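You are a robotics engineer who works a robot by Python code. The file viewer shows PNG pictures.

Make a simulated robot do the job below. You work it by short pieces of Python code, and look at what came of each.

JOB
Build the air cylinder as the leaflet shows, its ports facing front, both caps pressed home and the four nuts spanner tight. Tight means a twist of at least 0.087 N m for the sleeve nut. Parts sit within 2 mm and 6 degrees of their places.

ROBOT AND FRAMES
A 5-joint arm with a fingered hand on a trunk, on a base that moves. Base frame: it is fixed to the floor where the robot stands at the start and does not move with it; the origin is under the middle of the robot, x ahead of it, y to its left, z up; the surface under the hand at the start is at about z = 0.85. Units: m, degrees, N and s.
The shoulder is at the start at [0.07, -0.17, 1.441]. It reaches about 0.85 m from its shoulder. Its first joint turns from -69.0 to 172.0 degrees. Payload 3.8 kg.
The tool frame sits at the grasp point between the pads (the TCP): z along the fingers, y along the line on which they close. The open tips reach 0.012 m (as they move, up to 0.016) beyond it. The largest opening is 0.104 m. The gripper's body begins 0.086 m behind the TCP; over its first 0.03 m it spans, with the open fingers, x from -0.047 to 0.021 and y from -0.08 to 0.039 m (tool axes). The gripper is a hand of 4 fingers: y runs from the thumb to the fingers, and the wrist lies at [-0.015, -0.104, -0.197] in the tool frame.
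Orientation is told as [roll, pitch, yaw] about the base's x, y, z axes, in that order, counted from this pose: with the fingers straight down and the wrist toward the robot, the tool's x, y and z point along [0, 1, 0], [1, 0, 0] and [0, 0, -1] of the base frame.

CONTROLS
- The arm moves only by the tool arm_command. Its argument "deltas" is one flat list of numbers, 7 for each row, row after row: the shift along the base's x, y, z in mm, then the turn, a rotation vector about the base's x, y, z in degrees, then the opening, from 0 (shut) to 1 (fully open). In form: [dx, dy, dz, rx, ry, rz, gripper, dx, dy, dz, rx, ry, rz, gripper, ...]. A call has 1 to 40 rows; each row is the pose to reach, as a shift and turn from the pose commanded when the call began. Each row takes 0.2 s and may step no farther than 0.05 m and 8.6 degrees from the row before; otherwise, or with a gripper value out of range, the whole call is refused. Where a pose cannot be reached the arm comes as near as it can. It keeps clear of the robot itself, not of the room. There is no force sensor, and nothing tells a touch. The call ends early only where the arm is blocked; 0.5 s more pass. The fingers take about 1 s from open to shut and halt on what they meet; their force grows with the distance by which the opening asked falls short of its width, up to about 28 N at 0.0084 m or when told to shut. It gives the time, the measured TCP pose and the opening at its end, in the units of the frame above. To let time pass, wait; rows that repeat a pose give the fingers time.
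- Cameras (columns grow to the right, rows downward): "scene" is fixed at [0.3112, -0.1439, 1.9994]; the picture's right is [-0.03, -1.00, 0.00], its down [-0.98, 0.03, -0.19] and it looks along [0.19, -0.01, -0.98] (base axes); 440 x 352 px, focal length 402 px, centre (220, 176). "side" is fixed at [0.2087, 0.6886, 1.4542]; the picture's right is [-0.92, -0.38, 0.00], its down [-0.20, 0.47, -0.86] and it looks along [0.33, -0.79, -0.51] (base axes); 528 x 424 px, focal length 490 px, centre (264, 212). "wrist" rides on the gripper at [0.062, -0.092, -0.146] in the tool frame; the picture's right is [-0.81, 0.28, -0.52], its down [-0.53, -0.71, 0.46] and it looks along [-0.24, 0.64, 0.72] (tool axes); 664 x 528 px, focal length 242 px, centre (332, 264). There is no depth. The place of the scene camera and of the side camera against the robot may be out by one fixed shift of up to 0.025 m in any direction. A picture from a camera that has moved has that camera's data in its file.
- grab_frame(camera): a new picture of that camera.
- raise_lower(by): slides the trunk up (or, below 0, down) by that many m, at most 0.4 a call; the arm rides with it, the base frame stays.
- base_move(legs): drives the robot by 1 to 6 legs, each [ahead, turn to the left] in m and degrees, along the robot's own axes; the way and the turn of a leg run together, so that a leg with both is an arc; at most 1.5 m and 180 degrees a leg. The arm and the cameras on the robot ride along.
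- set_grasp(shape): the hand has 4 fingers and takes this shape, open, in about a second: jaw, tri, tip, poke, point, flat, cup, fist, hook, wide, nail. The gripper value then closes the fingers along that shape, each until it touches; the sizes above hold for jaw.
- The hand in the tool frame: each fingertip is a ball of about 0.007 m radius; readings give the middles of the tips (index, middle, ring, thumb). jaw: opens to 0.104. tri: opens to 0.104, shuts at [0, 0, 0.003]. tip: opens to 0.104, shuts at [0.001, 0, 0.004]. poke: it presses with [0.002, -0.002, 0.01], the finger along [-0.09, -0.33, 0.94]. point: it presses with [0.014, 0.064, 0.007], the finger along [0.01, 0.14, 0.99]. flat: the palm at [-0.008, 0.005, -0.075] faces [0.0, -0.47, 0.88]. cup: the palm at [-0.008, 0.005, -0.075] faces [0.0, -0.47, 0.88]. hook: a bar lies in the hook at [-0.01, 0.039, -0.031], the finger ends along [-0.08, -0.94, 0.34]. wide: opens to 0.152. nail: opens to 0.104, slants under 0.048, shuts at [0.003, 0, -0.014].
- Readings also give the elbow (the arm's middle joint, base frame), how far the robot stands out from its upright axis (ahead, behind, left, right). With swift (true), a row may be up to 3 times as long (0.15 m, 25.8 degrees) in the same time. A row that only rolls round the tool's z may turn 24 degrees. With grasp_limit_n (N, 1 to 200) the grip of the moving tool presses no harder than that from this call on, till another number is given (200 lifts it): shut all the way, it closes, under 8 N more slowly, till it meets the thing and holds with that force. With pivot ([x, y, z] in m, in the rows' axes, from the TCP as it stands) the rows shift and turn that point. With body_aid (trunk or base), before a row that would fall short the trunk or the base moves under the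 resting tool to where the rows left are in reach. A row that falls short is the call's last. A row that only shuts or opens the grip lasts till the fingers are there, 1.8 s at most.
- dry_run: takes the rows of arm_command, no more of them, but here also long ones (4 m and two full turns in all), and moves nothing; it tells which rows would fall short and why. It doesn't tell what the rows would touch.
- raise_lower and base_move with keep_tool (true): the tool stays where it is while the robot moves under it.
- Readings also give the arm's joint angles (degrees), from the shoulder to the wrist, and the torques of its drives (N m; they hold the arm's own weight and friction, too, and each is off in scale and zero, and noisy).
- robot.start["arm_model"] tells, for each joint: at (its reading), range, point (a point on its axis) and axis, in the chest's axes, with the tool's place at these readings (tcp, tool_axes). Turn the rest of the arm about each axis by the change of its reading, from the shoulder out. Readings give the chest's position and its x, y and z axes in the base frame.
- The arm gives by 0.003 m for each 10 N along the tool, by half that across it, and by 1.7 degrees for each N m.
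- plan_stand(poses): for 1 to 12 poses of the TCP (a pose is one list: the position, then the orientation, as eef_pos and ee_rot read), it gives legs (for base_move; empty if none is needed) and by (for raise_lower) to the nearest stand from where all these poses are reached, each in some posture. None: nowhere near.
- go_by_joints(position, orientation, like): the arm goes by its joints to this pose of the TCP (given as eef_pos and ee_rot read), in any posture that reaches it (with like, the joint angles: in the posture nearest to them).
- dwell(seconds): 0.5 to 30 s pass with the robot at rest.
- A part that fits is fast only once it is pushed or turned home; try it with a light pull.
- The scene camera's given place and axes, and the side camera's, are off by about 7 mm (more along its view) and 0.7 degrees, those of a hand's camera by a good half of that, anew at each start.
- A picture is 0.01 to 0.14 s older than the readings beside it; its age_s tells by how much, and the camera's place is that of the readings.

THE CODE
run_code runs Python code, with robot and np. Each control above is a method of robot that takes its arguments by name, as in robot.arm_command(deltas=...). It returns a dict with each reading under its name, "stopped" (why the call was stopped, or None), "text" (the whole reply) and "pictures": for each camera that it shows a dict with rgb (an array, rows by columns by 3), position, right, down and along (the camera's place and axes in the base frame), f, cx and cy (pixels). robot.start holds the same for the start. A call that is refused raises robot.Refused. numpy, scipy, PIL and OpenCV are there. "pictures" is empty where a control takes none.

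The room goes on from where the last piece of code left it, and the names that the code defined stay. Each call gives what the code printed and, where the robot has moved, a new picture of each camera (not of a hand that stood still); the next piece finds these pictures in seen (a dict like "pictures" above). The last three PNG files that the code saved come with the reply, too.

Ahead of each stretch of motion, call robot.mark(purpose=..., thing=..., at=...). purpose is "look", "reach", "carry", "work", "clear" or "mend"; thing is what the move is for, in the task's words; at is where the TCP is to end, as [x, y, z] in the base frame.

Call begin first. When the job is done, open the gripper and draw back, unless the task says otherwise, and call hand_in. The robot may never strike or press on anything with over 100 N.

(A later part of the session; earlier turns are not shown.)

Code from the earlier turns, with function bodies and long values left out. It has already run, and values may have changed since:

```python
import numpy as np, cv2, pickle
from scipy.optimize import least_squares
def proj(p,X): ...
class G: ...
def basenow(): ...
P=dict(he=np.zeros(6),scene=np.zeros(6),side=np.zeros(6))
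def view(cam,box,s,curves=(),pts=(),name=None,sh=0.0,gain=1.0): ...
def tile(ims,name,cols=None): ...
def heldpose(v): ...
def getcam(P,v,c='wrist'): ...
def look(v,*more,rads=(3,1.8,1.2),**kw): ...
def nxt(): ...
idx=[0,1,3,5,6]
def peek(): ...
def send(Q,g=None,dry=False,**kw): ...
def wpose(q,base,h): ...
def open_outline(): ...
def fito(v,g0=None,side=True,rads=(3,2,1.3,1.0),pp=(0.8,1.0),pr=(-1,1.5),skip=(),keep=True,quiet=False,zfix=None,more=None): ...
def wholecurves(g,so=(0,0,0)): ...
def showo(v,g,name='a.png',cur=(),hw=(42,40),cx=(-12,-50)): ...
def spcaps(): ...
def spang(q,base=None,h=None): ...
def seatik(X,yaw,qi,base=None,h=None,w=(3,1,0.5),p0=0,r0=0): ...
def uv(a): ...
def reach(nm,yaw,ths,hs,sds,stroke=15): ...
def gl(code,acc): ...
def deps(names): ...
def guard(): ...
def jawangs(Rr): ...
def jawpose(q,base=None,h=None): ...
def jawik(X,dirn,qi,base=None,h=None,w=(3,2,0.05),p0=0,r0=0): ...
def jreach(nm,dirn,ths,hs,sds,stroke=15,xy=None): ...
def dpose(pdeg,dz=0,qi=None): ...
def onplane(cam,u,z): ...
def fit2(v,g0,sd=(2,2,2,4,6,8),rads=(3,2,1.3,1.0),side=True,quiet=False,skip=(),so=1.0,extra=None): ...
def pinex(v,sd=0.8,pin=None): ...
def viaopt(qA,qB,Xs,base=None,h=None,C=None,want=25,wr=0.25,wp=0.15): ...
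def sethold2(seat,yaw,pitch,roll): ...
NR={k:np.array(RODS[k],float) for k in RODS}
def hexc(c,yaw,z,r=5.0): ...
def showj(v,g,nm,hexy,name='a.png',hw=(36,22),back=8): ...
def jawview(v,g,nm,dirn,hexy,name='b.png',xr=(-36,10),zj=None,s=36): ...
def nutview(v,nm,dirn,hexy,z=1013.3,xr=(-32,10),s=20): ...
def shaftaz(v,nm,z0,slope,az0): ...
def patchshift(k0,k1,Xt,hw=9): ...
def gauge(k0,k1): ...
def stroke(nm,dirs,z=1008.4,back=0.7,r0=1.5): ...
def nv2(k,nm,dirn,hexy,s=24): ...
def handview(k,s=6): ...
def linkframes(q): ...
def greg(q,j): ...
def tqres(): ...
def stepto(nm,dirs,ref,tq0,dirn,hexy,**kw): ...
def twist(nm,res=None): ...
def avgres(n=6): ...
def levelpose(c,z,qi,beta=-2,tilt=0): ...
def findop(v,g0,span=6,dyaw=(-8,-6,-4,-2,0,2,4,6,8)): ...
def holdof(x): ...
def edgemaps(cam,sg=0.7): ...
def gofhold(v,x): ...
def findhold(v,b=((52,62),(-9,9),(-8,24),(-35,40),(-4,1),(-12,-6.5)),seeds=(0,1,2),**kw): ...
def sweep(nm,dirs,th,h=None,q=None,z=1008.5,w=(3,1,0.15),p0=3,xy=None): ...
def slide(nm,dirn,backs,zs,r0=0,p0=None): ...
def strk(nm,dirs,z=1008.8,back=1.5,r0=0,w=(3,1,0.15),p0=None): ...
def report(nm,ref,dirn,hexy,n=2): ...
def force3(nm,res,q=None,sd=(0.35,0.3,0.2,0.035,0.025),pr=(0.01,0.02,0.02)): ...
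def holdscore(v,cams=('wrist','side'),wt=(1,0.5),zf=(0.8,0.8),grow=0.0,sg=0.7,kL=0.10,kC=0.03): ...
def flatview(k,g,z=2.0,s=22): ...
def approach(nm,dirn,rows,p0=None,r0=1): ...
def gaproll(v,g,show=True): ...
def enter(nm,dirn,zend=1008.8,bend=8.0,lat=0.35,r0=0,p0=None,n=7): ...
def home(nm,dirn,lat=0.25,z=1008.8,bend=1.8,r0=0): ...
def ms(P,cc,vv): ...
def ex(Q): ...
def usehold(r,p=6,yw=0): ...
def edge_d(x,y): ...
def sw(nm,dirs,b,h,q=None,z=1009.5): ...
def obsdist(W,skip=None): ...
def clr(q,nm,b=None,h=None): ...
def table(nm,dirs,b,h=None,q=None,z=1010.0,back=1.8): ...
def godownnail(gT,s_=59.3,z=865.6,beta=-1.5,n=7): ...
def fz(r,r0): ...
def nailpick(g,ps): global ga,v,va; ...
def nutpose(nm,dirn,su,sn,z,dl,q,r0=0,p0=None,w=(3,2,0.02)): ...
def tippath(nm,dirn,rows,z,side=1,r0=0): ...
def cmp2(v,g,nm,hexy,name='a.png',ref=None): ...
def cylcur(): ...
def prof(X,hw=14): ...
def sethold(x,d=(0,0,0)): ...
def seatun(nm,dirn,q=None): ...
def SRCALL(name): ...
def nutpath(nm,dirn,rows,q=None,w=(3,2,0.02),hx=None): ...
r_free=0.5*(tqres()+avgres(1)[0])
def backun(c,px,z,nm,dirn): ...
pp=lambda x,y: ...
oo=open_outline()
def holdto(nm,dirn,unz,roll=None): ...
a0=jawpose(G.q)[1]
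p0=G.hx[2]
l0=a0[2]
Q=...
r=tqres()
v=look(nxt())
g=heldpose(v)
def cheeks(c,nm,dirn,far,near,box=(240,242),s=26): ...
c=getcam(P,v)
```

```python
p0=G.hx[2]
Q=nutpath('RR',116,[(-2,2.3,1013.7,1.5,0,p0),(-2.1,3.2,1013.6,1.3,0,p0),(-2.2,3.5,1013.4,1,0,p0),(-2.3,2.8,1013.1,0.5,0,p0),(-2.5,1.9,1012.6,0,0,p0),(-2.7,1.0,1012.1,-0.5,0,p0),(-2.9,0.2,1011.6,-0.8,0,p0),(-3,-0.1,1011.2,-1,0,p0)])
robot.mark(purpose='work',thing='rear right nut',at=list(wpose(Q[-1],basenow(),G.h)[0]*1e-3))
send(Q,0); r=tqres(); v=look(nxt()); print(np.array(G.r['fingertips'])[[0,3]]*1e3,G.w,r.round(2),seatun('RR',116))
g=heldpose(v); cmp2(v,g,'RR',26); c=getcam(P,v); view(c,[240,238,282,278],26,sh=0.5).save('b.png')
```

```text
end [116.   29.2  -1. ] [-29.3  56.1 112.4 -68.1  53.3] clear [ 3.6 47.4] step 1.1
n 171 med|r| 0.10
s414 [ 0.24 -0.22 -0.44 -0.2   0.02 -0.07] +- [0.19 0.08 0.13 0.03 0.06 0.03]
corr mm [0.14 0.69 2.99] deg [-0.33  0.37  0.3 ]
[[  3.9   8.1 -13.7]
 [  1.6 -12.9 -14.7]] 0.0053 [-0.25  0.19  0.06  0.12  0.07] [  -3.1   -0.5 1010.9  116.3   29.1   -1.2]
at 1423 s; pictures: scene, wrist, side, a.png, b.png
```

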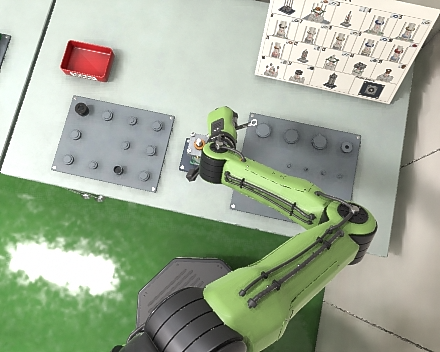

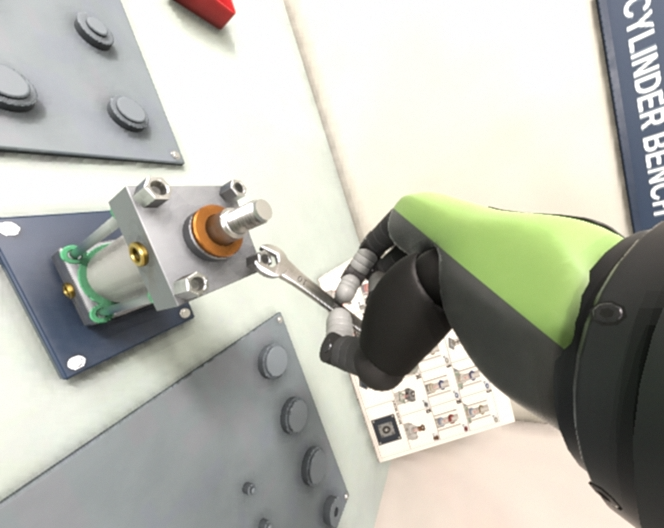

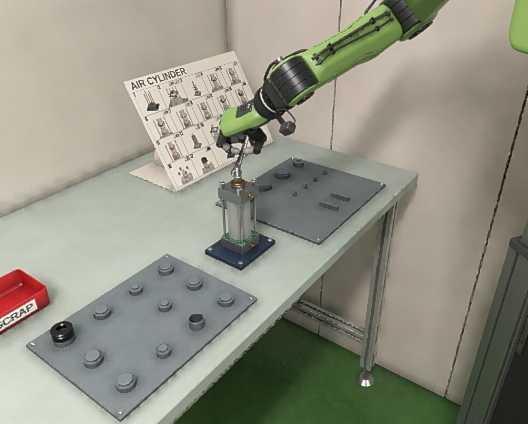

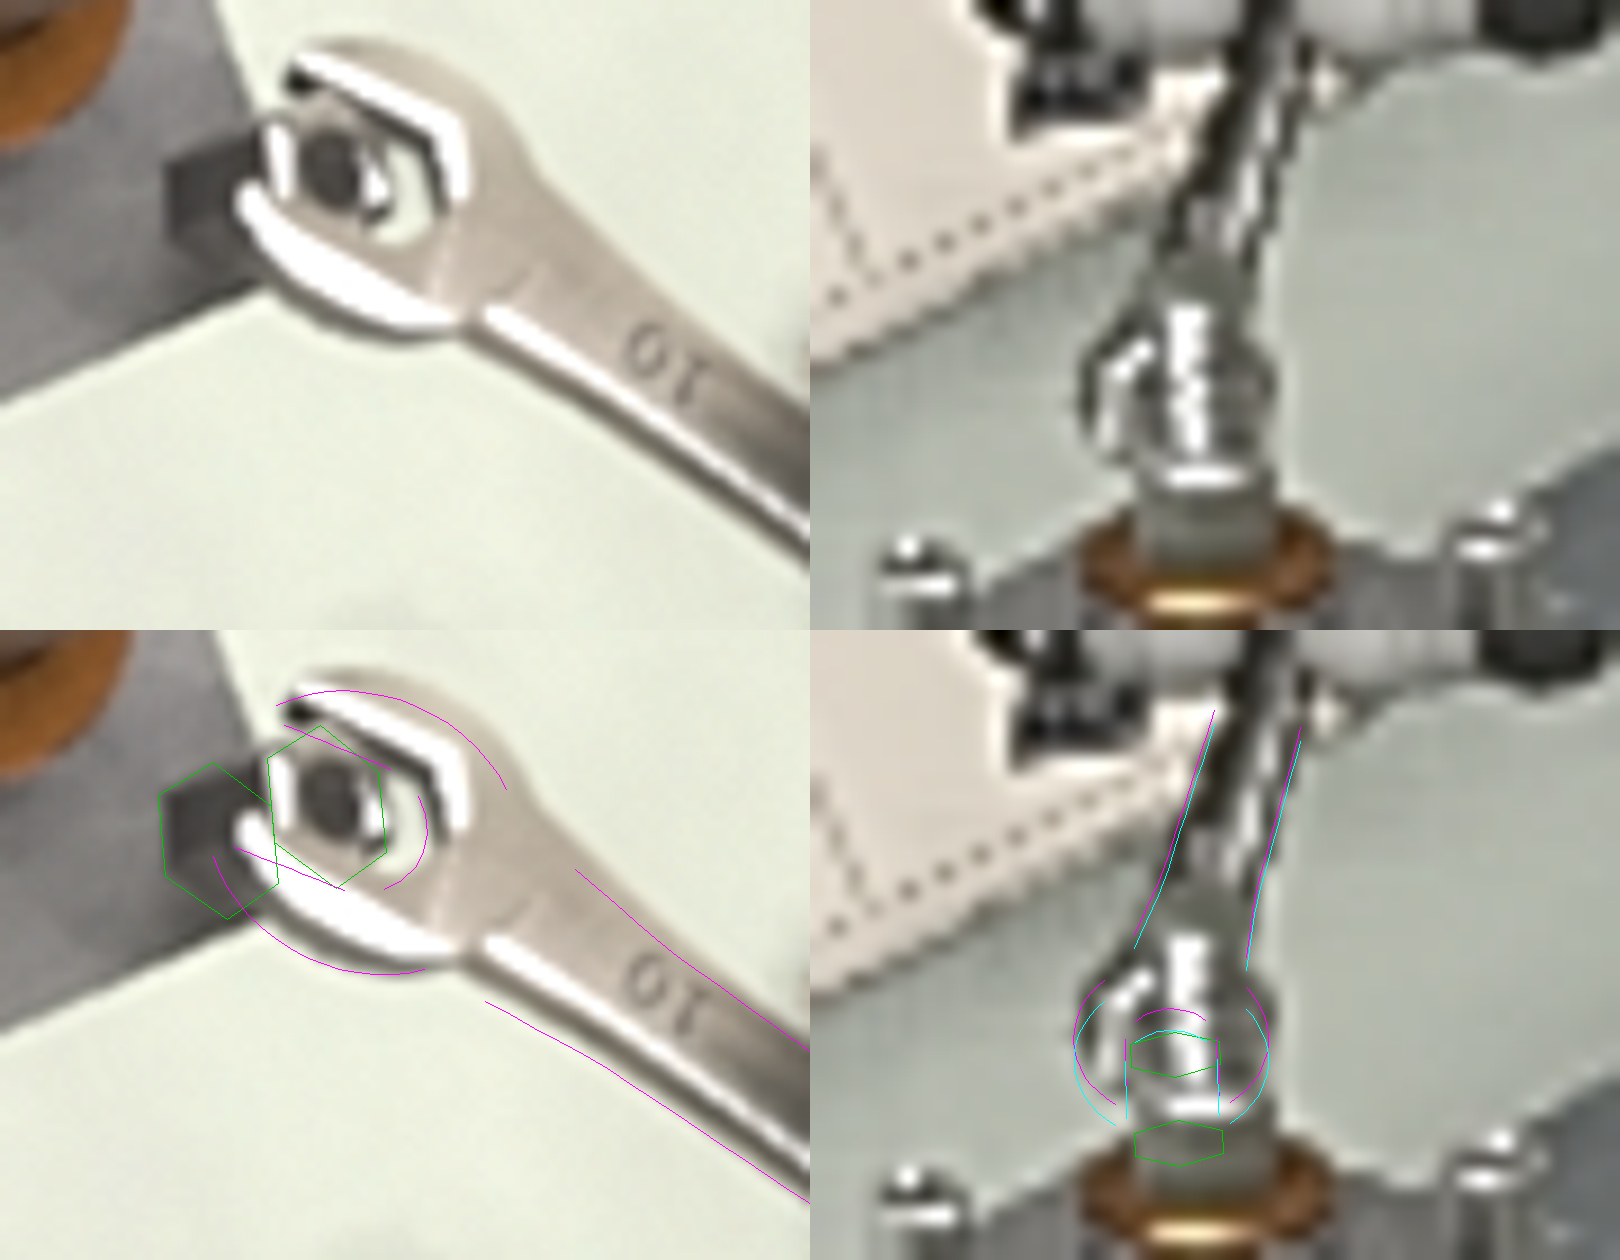

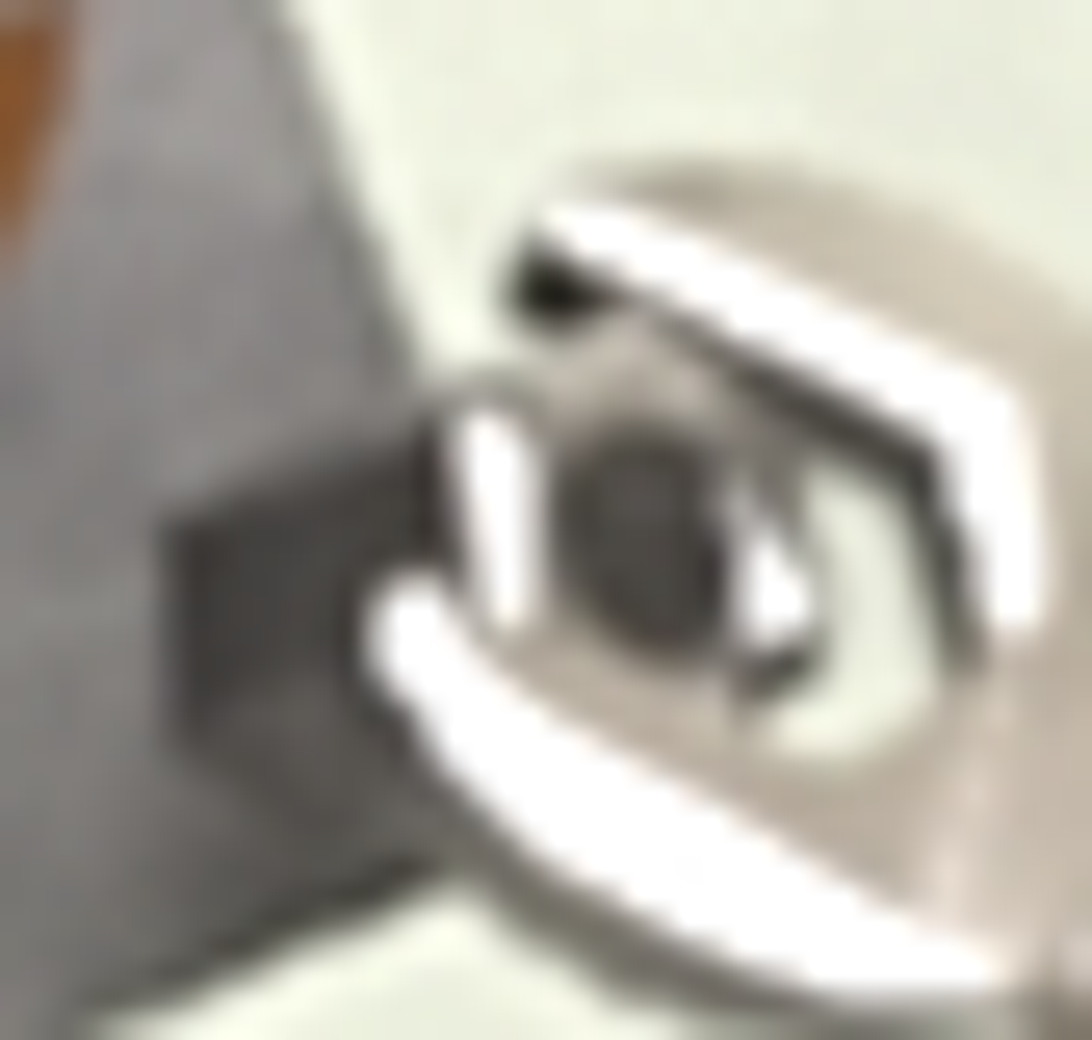

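```python
c=getcam(P,v); cheeks(c,'RR',116,[(510,305),(905,510)],[(415,570),(830,770)],box=(240,238))
ims=[]
for k in ('s412','s413','s414'):
    cs=getcam(P,k,'side'); u=proj(cs,np.r_[NR['RR'],1018]*1e-3).round().astype(int); ims.append(view(cs,[u[0]-14,u[1]-18,u[0]+14,u[1]+14],20,sh=0.3,gain=1.2))
tile(ims,'a.png',cols=3)
```

```text
far bottom at n -5.05 (u,z): [(np.float64(4.6), np.float64(1011.3)), (np.float64(-5.6), np.float64(1014.8))] slope 19
near top at n 5.2 (u,z): [(np.float64(6.5), np.float64(1015.0)), (np.float64(-3.3), np.float64(1018.6))] slope 20
at 1423 s; pictures: a.png
```

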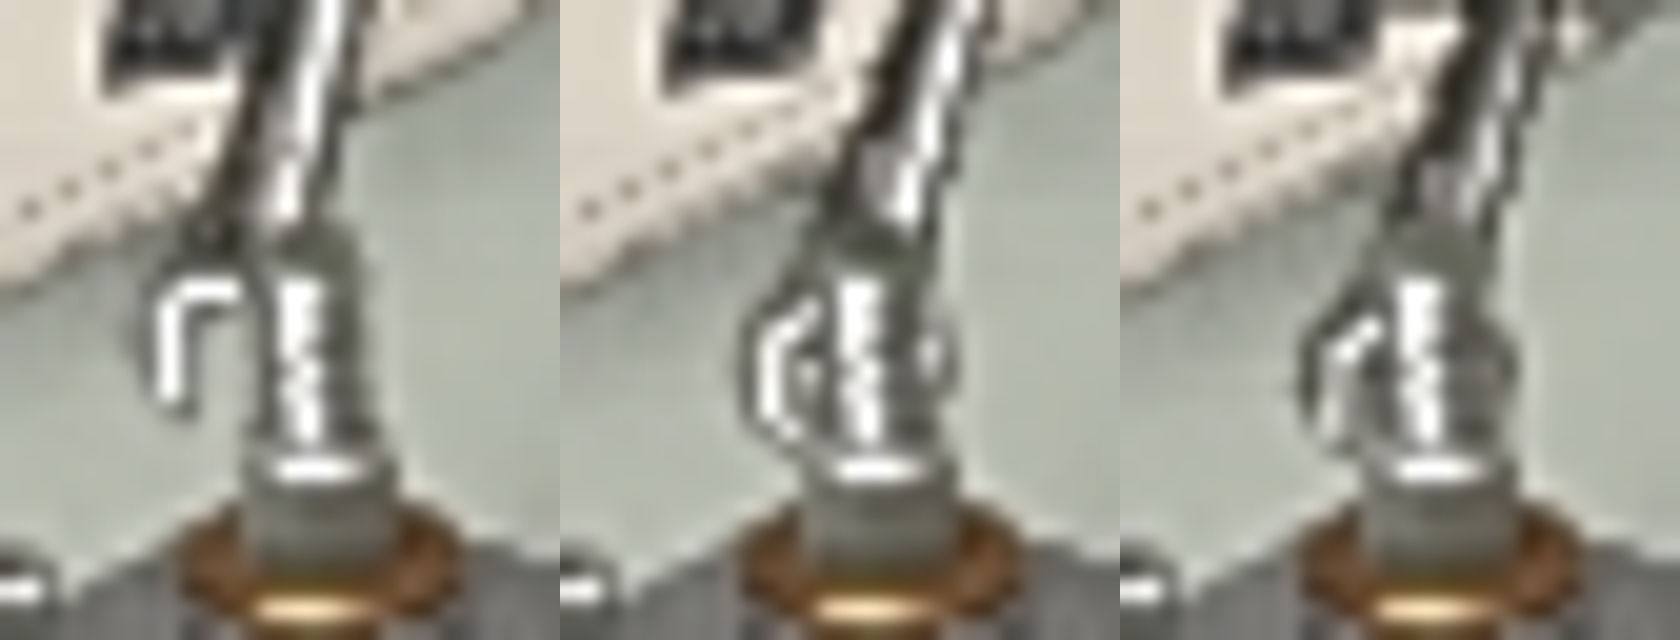

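```python
holdto('RR',116,[-0.7,-0.2,1015.5]); p0=G.hx[2]; a0=jawpose(G.q)[1]; d0=a0[0]-116; l0=a0[2]
Q=nutpath('RR',116,[(-1.0,-0.2,1014.7,l0*0.7,d0+0.8,p0),(-1.4,-0.4,1013.7,l0*0.3,1.8,p0),(-1.8,-0.3,1012.6,0,2.3,p0),(-2.1,0.2,1011.5,0,1.5,p0),(-2.3,0.5,1010.4,0,0,p0),(-2.4,0.2,1009.5,0,-1,p0),(-2.4,0,1009,0,-1.2,p0)])
robot.mark(purpose='work',thing='rear right nut',at=list(wpose(Q[-1],basenow(),G.h)[0]*1e-3))
send(Q,0); r=tqres(); v=look(nxt()); print(np.array(G.r['fingertips'])[[0,3]]*1e3,G.w,r.round(2),seatun('RR',116))
g=heldpose(v); cmp2(v,g,'RR',26); c=getcam(P,v); view(c,[240,238,282,278],26,sh=0.5).save('b.png')
```

```text
hold [56.5  4.9 -3.7  4.5 -3.1 -8.5] [  -0.7   -0.2 1015.5  117.    24.    -2.4]
end [114.8  25.6   0. ] [-25.7  52.4 111.1 -72.5  48.2] clear [ 1.9 45.5] step 2.4
n 172 med|r| 0.09
s415 [ 0.49 -0.67 -0.16 -0.1   0.09  0.01] +- [0.17 0.07 0.11 0.02 0.05 0.03]
corr mm [0.49 0.06 2.59] deg [-0.16  0.31  0.14]
[[  3.9   8.1 -13.7]
 [  3.1 -12.6 -14.7]] 0.005 [ 1.5  -1.18  0.9   0.34  0.14] [  -3.2   -0.2 1008.8  114.6   25.5   -0.1]
at 1425 s; pictures: scene, wrist, side, a.png, b.png
```

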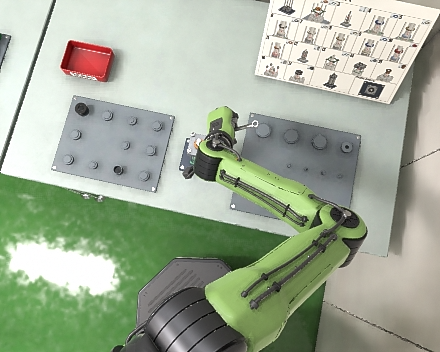

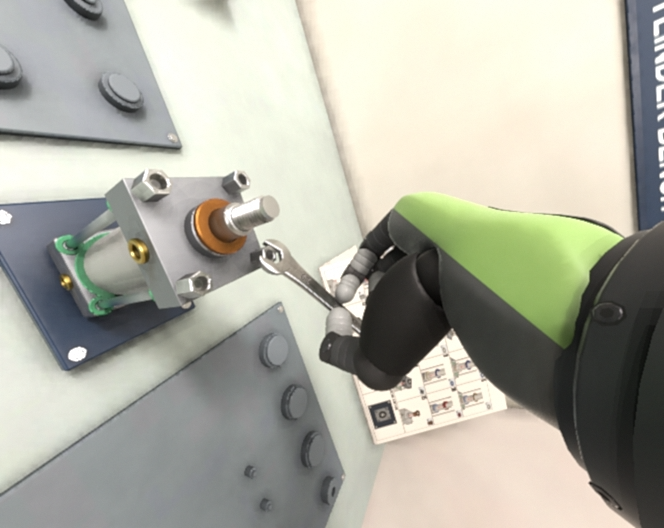

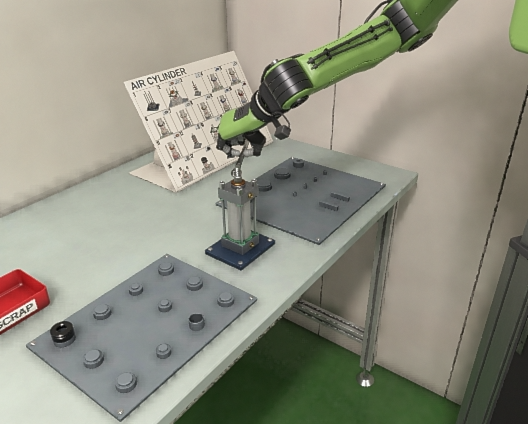

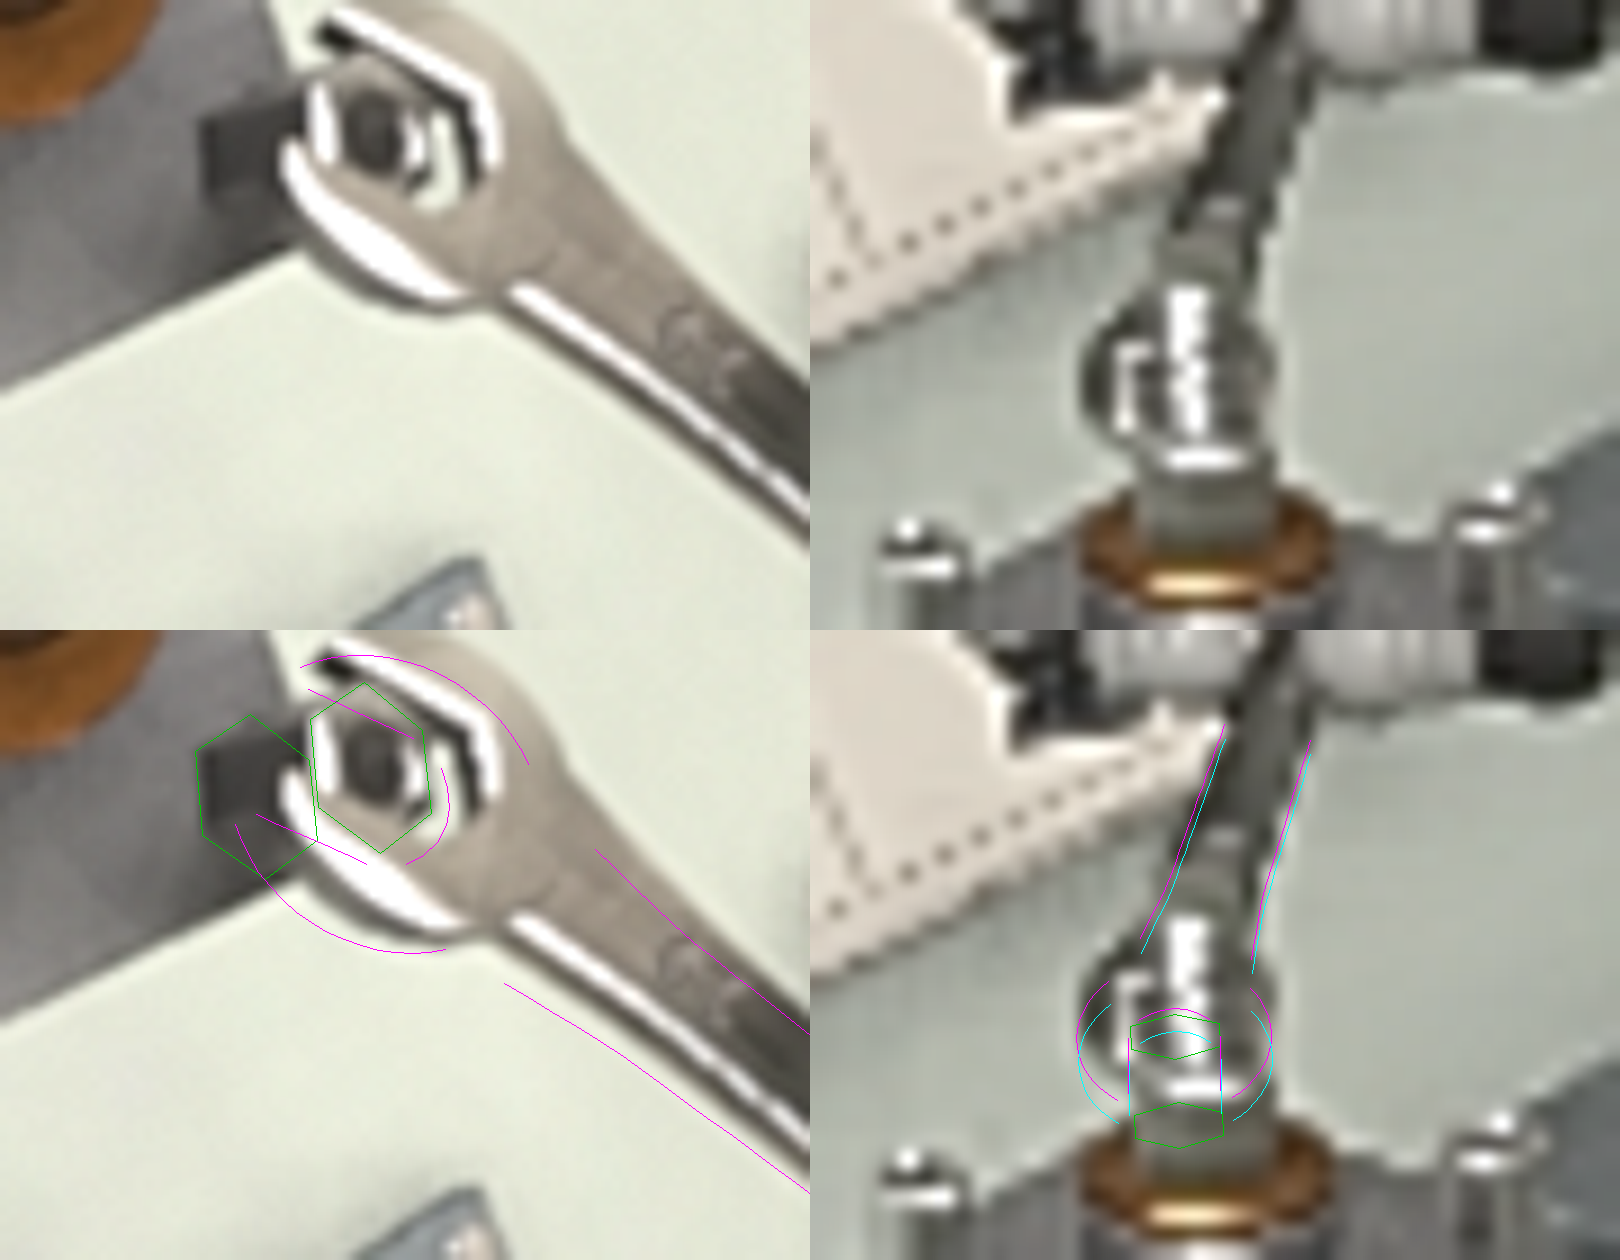

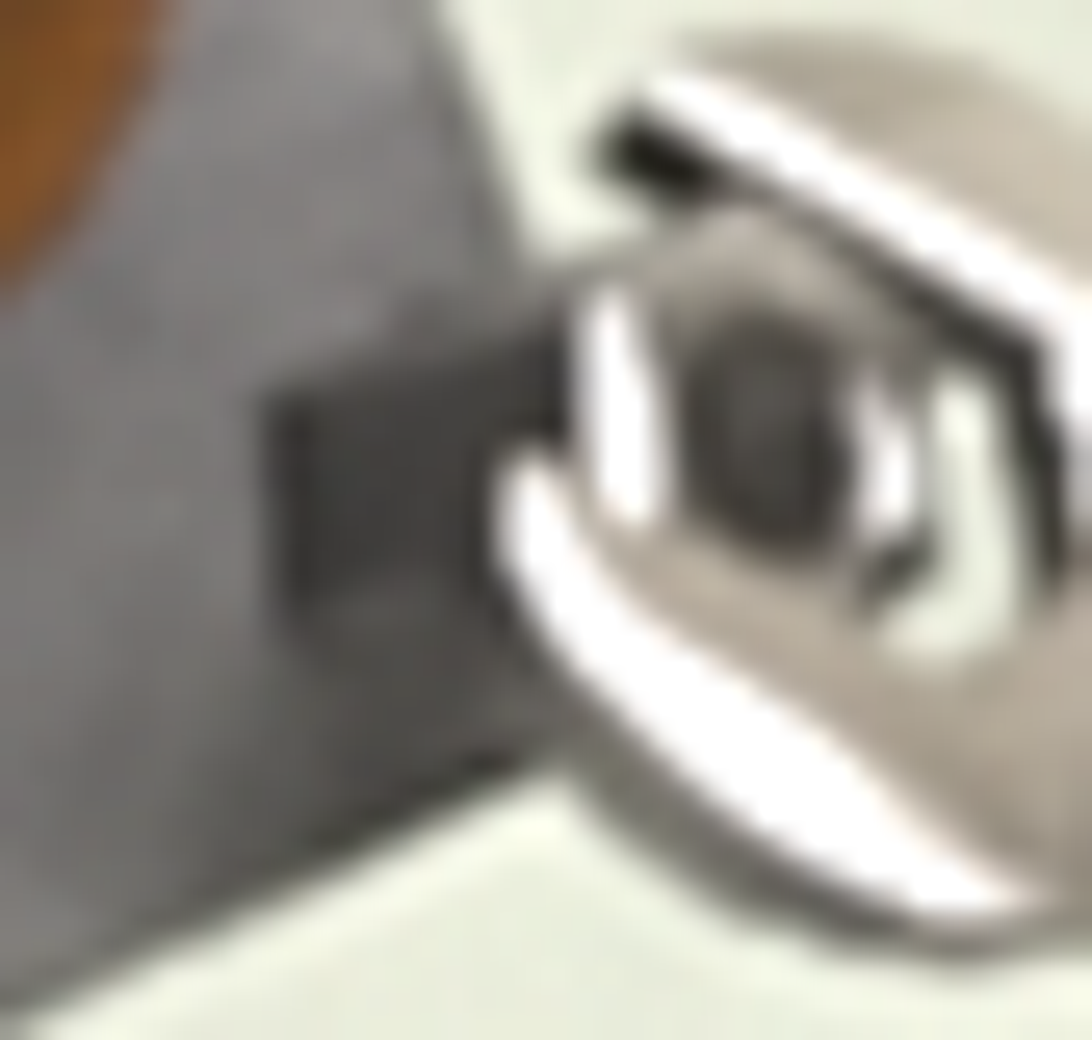

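```python
c=getcam(P,v); cheeks(c,'RR',116,[(590,160),(1000,385)],[(535,440),(930,665)],box=(240,238))
L=avgres(3); print(L.round(2)); r=np.r_[[r],L].mean(0); print(force3('RR',r-r_free,sd=(0.6,0.5,0.35,0.06,0.05),pr=(0.1,0.1,0.1)))
print(np.array(G.r['fingertips'])[[0,3]]*1e3,G.w,gauge('s411',v))
tile([handview('s414'),handview(v)],'a.png',cols=2)
ims=[]
for k in ('s413','s414','s415'):
    cs=getcam(P,k,'side'); u=proj(cs,np.r_[NR['RR'],1025]*1e-3).round().astype(int); ims.append(view(cs,[u[0]-14,u[1]-28,u[0]+16,u[1]+14],18,sh=0.3,gain=1.2))
tile(ims,'b.png',cols=3)
```

```text
far bottom at n -5.05 (u,z): [(np.float64(5.5), np.float64(1010.8)), (np.float64(-5.1), np.float64(1014.1))] slope 17
near top at n 5.2 (u,z): [(np.float64(7.5), np.float64(1015.7)), (np.float64(-2.6), np.float64(1018.1))] slope 13
[[ 1.02 -0.54  1.17  0.46  0.12]
 [ 0.82 -0.77  1.65  0.46  0.14]
 [ 0.86 -0.9   1.3   0.45  0.15]]
twist 0.067 +- 0.055 | F tang 1.2 in 3.0 up -0.1 (+-[1.  0.6 1.2]) left over [ 0.57 -0.26 -0.04 -0.02  0.03]
[[  3.9   8.1 -13.7]
 [  3.1 -12.6 -14.7]] 0.005 index dy 0.74 thumb dy -0.24 mm
at 1426 s; pictures: scene, wrist, side, a.png, b.png
```

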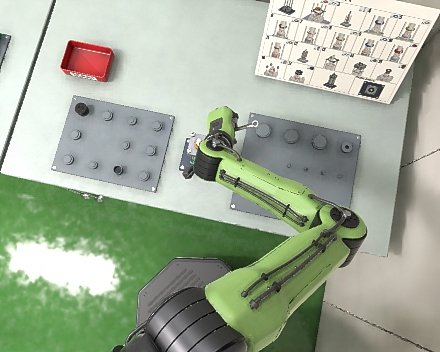

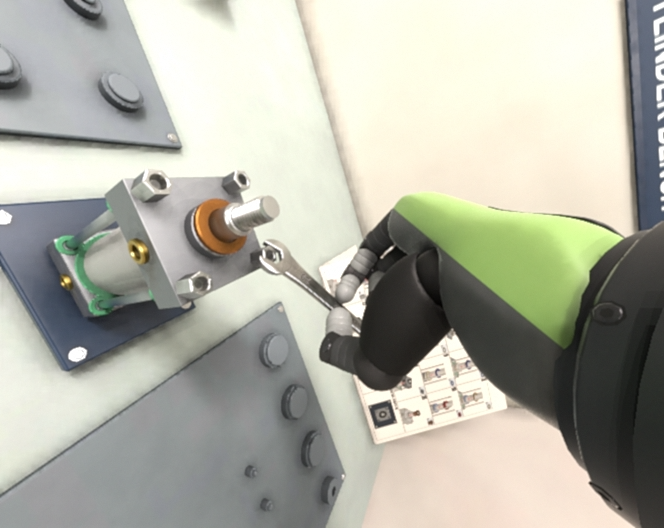

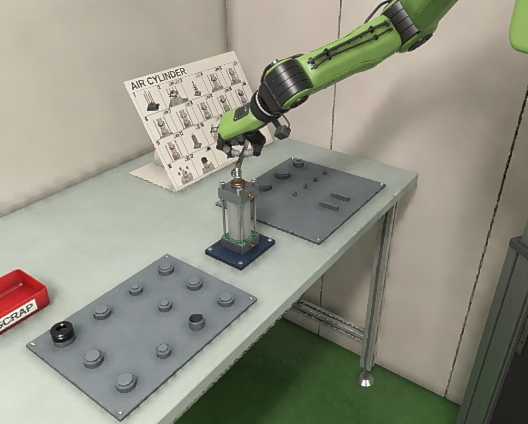

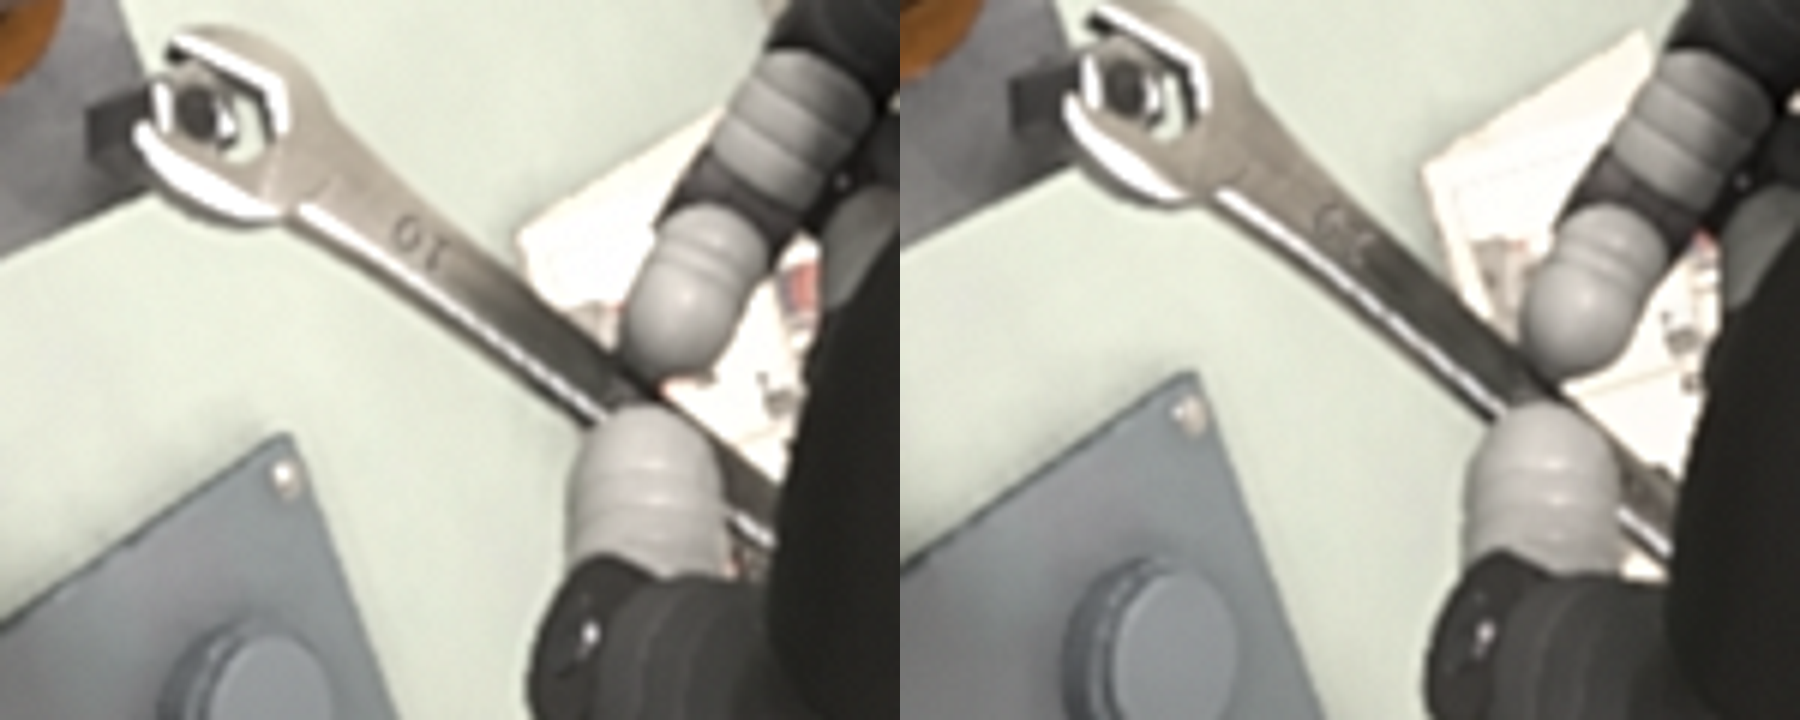

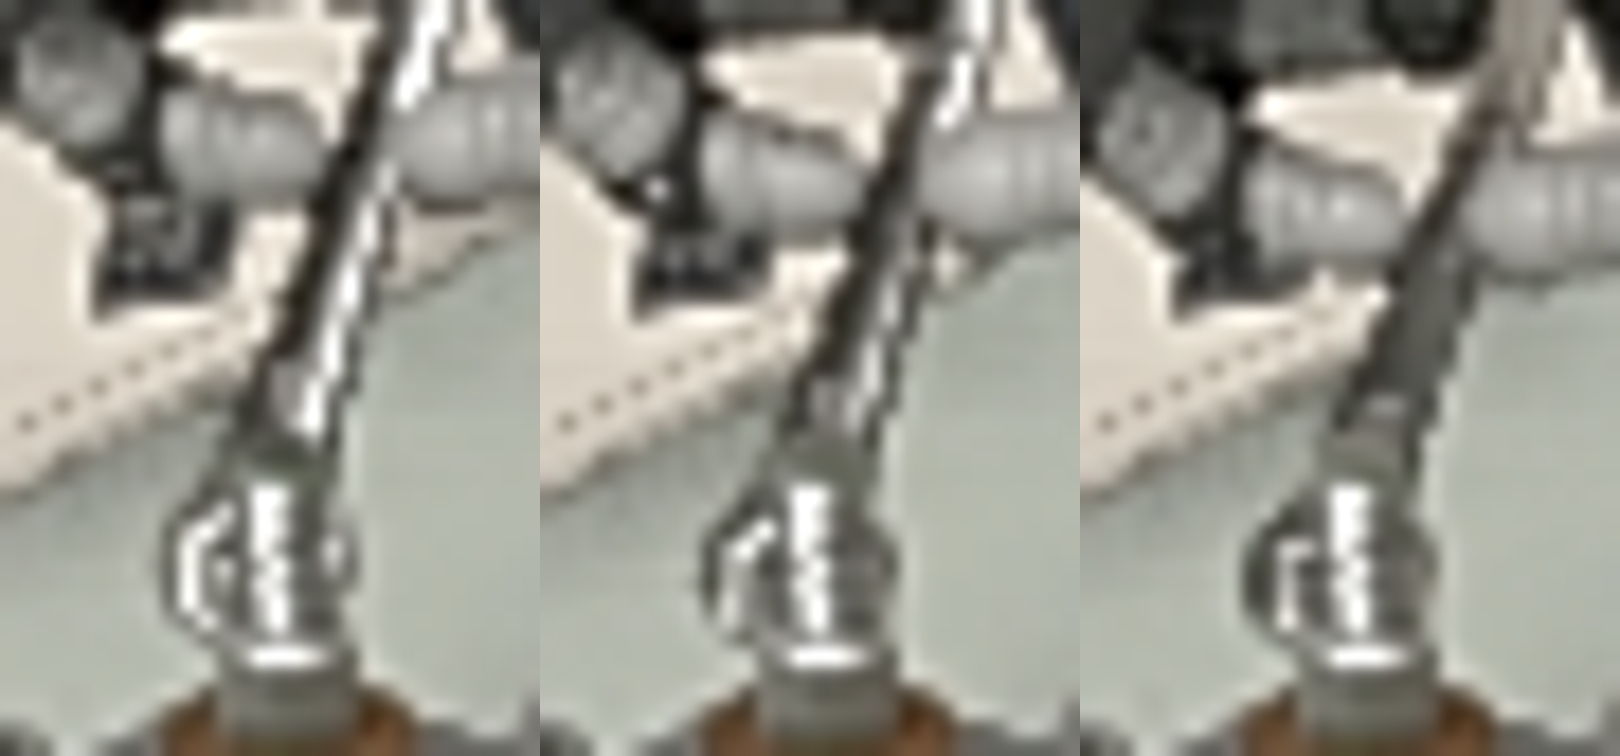

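```python
holdto('RR',116,[0.3,-0.1,1015.0]); p0=G.hx[2]; a0=jawpose(G.q)[1]; d0=a0[0]-116; l0=a0[2]
Q=nutpath('RR',116,[(-0.5,-0.2,1015,l0,d0,p0),(-1.5,-0.3,1014.9,l0,d0,p0),(-2.5,-0.4,1014.6,l0,d0,p0),(-3.3,-0.4,1014.0,l0,d0,p0),(-3.5,-0.3,1013.2,l0,d0,p0)])
robot.mark(purpose='work',thing='rear right nut',at=list(wpose(Q[-1],basenow(),G.h)[0]*1e-3))
send(Q,0); r=tqres(); v=look(nxt()); print(np.array(G.r['fingertips'])[[0,3]]*1e3,G.w,r.round(2),seatun('RR',116)); print(force3('RR',r-r_free,sd=(0.6,0.5,0.35,0.06,0.05),pr=(0.1,0.1,0.1)))
g=heldpose(v); cmp2(v,g,'RR',26); c=getcam(P,v); view(c,[244,234,286,274],26,sh=0.5).save('b.png')
```

```text
hold [ 57.5   4.2 -10.8   4.5  -3.1  -8.5] [   0.3   -0.1 1015.   115.5   18.6   -1.7]
end [115.5  18.7  -1.7] [-25.9  52.7 110.5 -71.8  48.5] clear [ 6.6 48.5] step 0.2
n 169 med|r| 0.07
s416 [ 0.72  0.73  0.9  -0.12  0.03 -0.01] +- [0.17 0.07 0.11 0.02 0.05 0.03]
corr mm [-0.04  2.35  4.02] deg [-0.06  0.22  0.21]
[[  3.9   8.1 -13.7]
 [  3.1 -12.6 -14.7]] 0.005 [-0.35  0.03 -0.94 -0.14 -0.09] [  -1.1   -0.8 1014.7  115.6   18.7   -1.9]
twist -0.060 +- 0.056 | F tang -1.1 in -1.8 up -2.7 (+-[1.  0.6 1.2]) left over [ 0.03 -0.15 -0.01  0.02 -0.07]
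at 1427 s; pictures: scene, wrist, side, a.png, b.png
```

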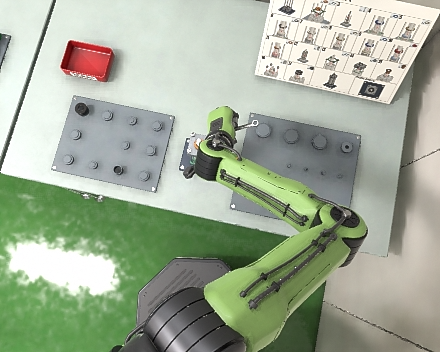

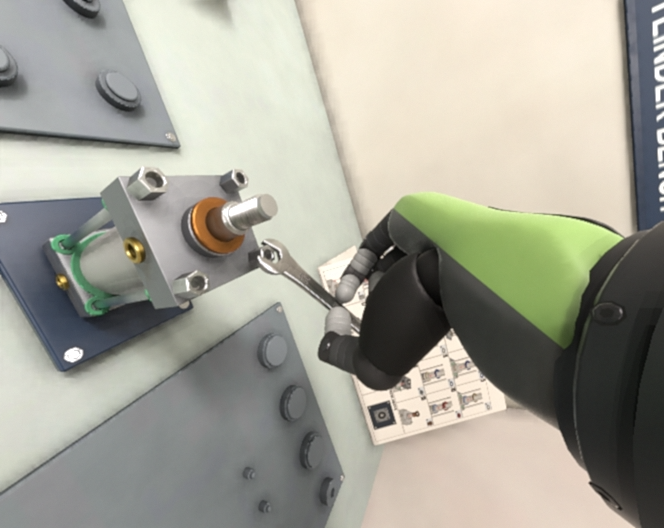

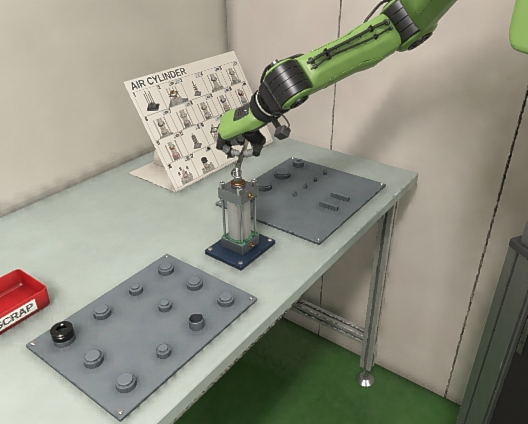

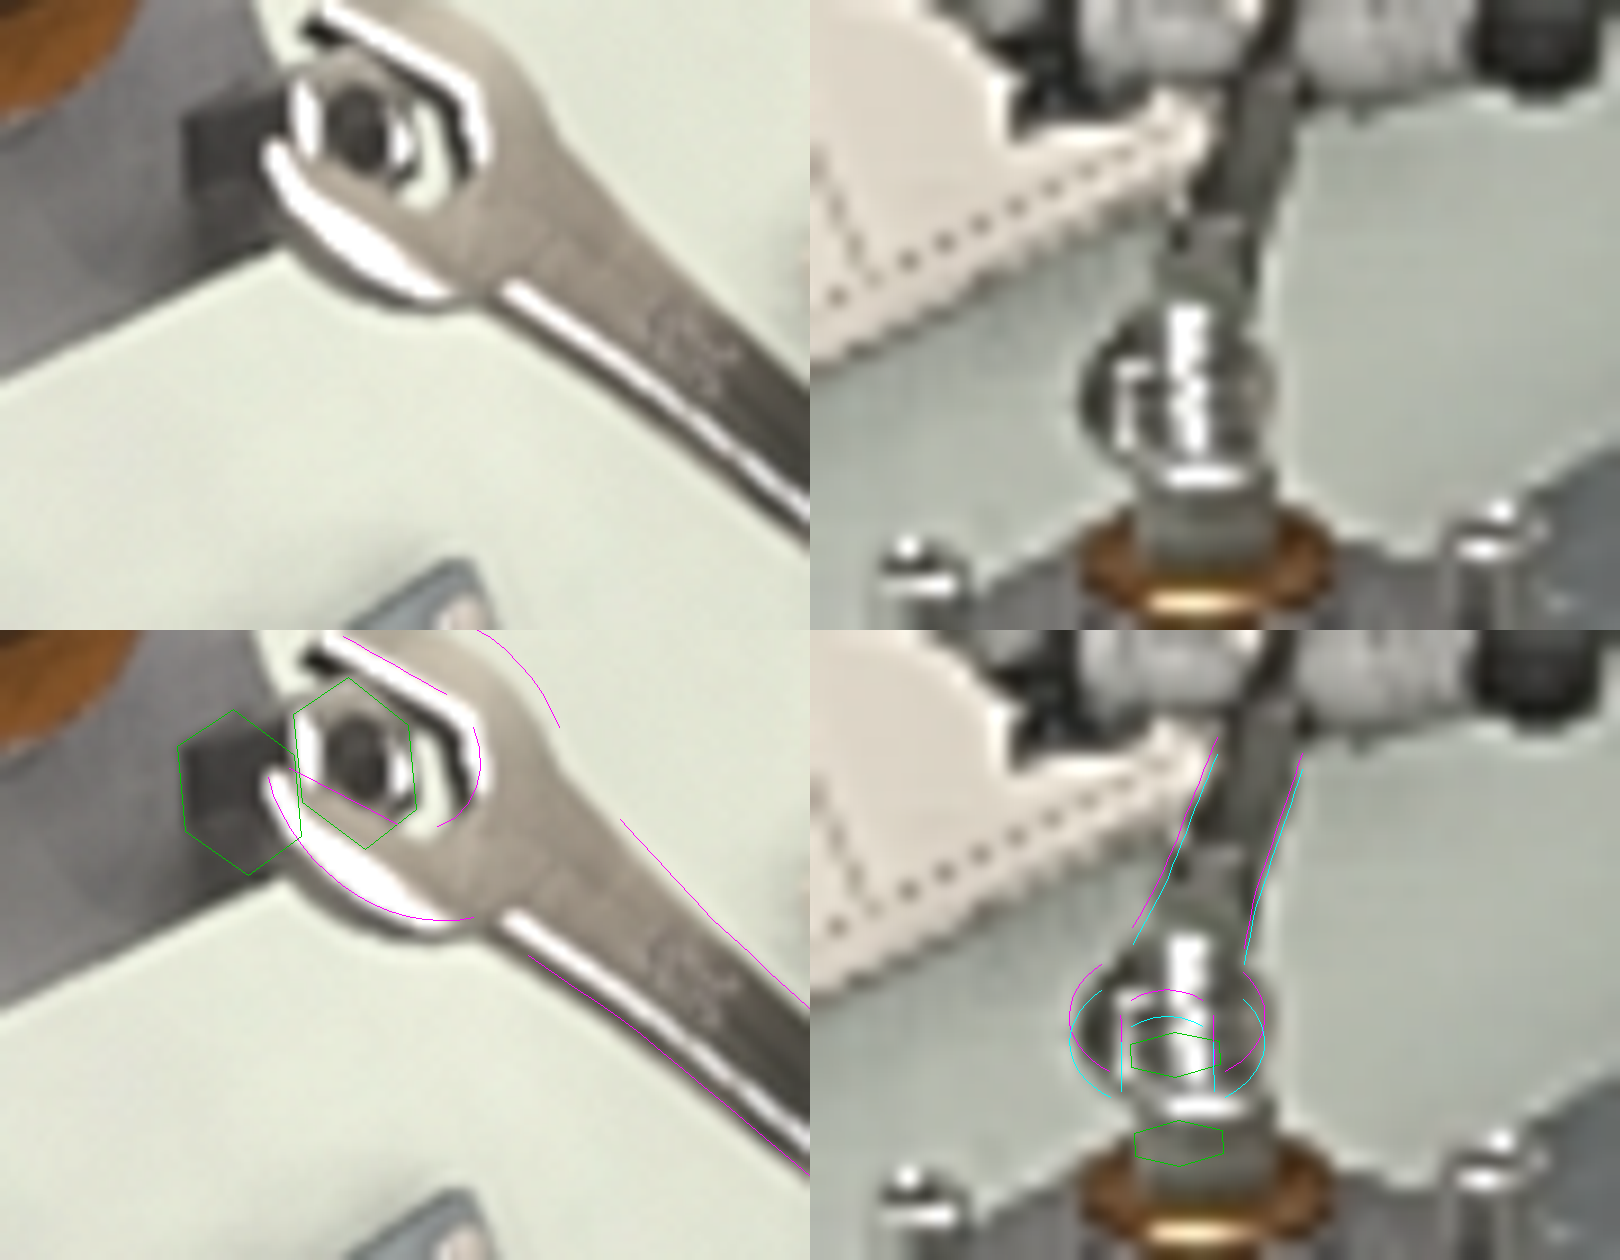

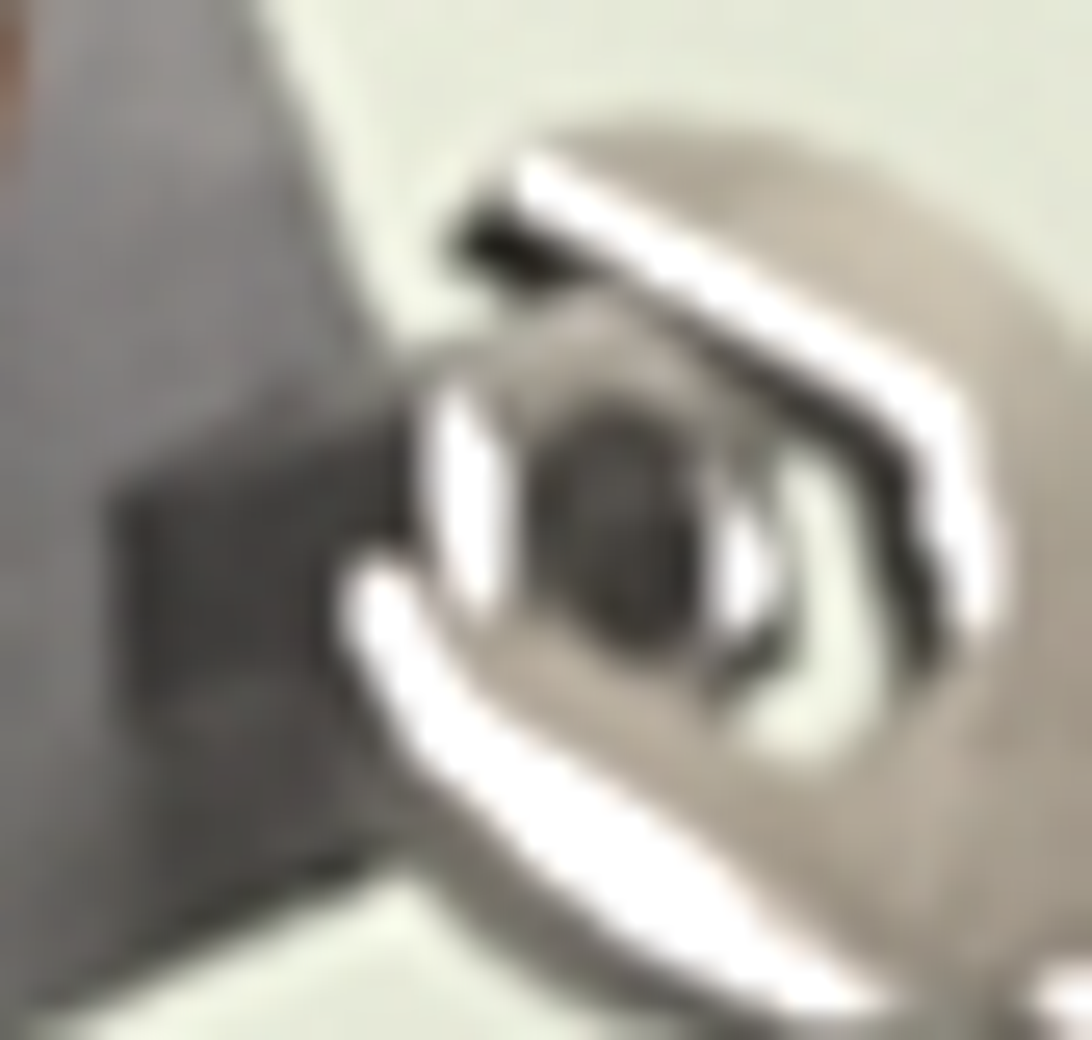

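```python
for k in ('s412','s413','s414','s415','s416'): print(k,gauge('s411',k))
s0=seatun('RR',116); p0=G.hx[2]; print(s0)
Q=nutpath('RR',116,[(s0[0],s0[1]+0.3*t,s0[2],s0[5]+0.5*t,s0[3]-116+3.6*t,p0) for t in (0.15,0.4,0.7,0.9,1)])
robot.mark(purpose='work',thing='rear right nut',at=list(wpose(Q[-1],basenow(),G.h)[0]*1e-3))
send(Q,0); r=tqres(); v=look(nxt()); print(np.array(G.r['fingertips'])[[0,3]]*1e3,G.w,r.round(2),seatun('RR',116),gauge('s411',v)); print(force3('RR',r-r_free,sd=(0.6,0.5,0.35,0.06,0.05),pr=(0.1,0.1,0.1)))
g=heldpose(v); cmp2(v,g,'RR',26); c=getcam(P,v); view(c,[244,234,286,274],26,sh=0.5).save('b.png')
```

```text
s412 index dy 0.15 thumb dy -0.04 mm
s413 index dy 0.15 thumb dy -0.31 mm
s414 index dy 0.83 thumb dy -0.31 mm
s415 index dy 0.74 thumb dy -0.24 mm
s416 index dy 0.79 thumb dy 0.23 mm
[  -1.1   -0.8 1014.7  115.6   18.7   -1.9]
end [119.2  19.6  -1.4] [-26.6  53.6 110.4 -69.4  46.3] clear [ 8.1 47.1] step 0.7
n 166 med|r| 0.07
s417 [-0.04 -0.65  0.08 -0.12  0.02 -0.04] +- [0.18 0.08 0.12 0.03 0.06 0.03]
corr mm [-0.14  1.55  3.51] deg [-0.15  0.29  0.15]
[[  3.9   8.1 -13.7]
 [  4.1 -13.2 -15.3]] 0.005 [ 0.57 -0.01 -0.72 -0.08 -0.1 ] [  -1.8   -0.1 1014.1  119.1   19.6   -1.3] index dy 0.40 thumb dy 0.19 mm
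twist -0.077 +- 0.056 | F tang -1.4 in -1.6 up -1.8 (+-[1.  0.6 1.2]) left over [ 0.52 -0.48 -0.03  0.01 -0.09]
at 1429 s; pictures: scene, wrist, side, a.png, b.png
```

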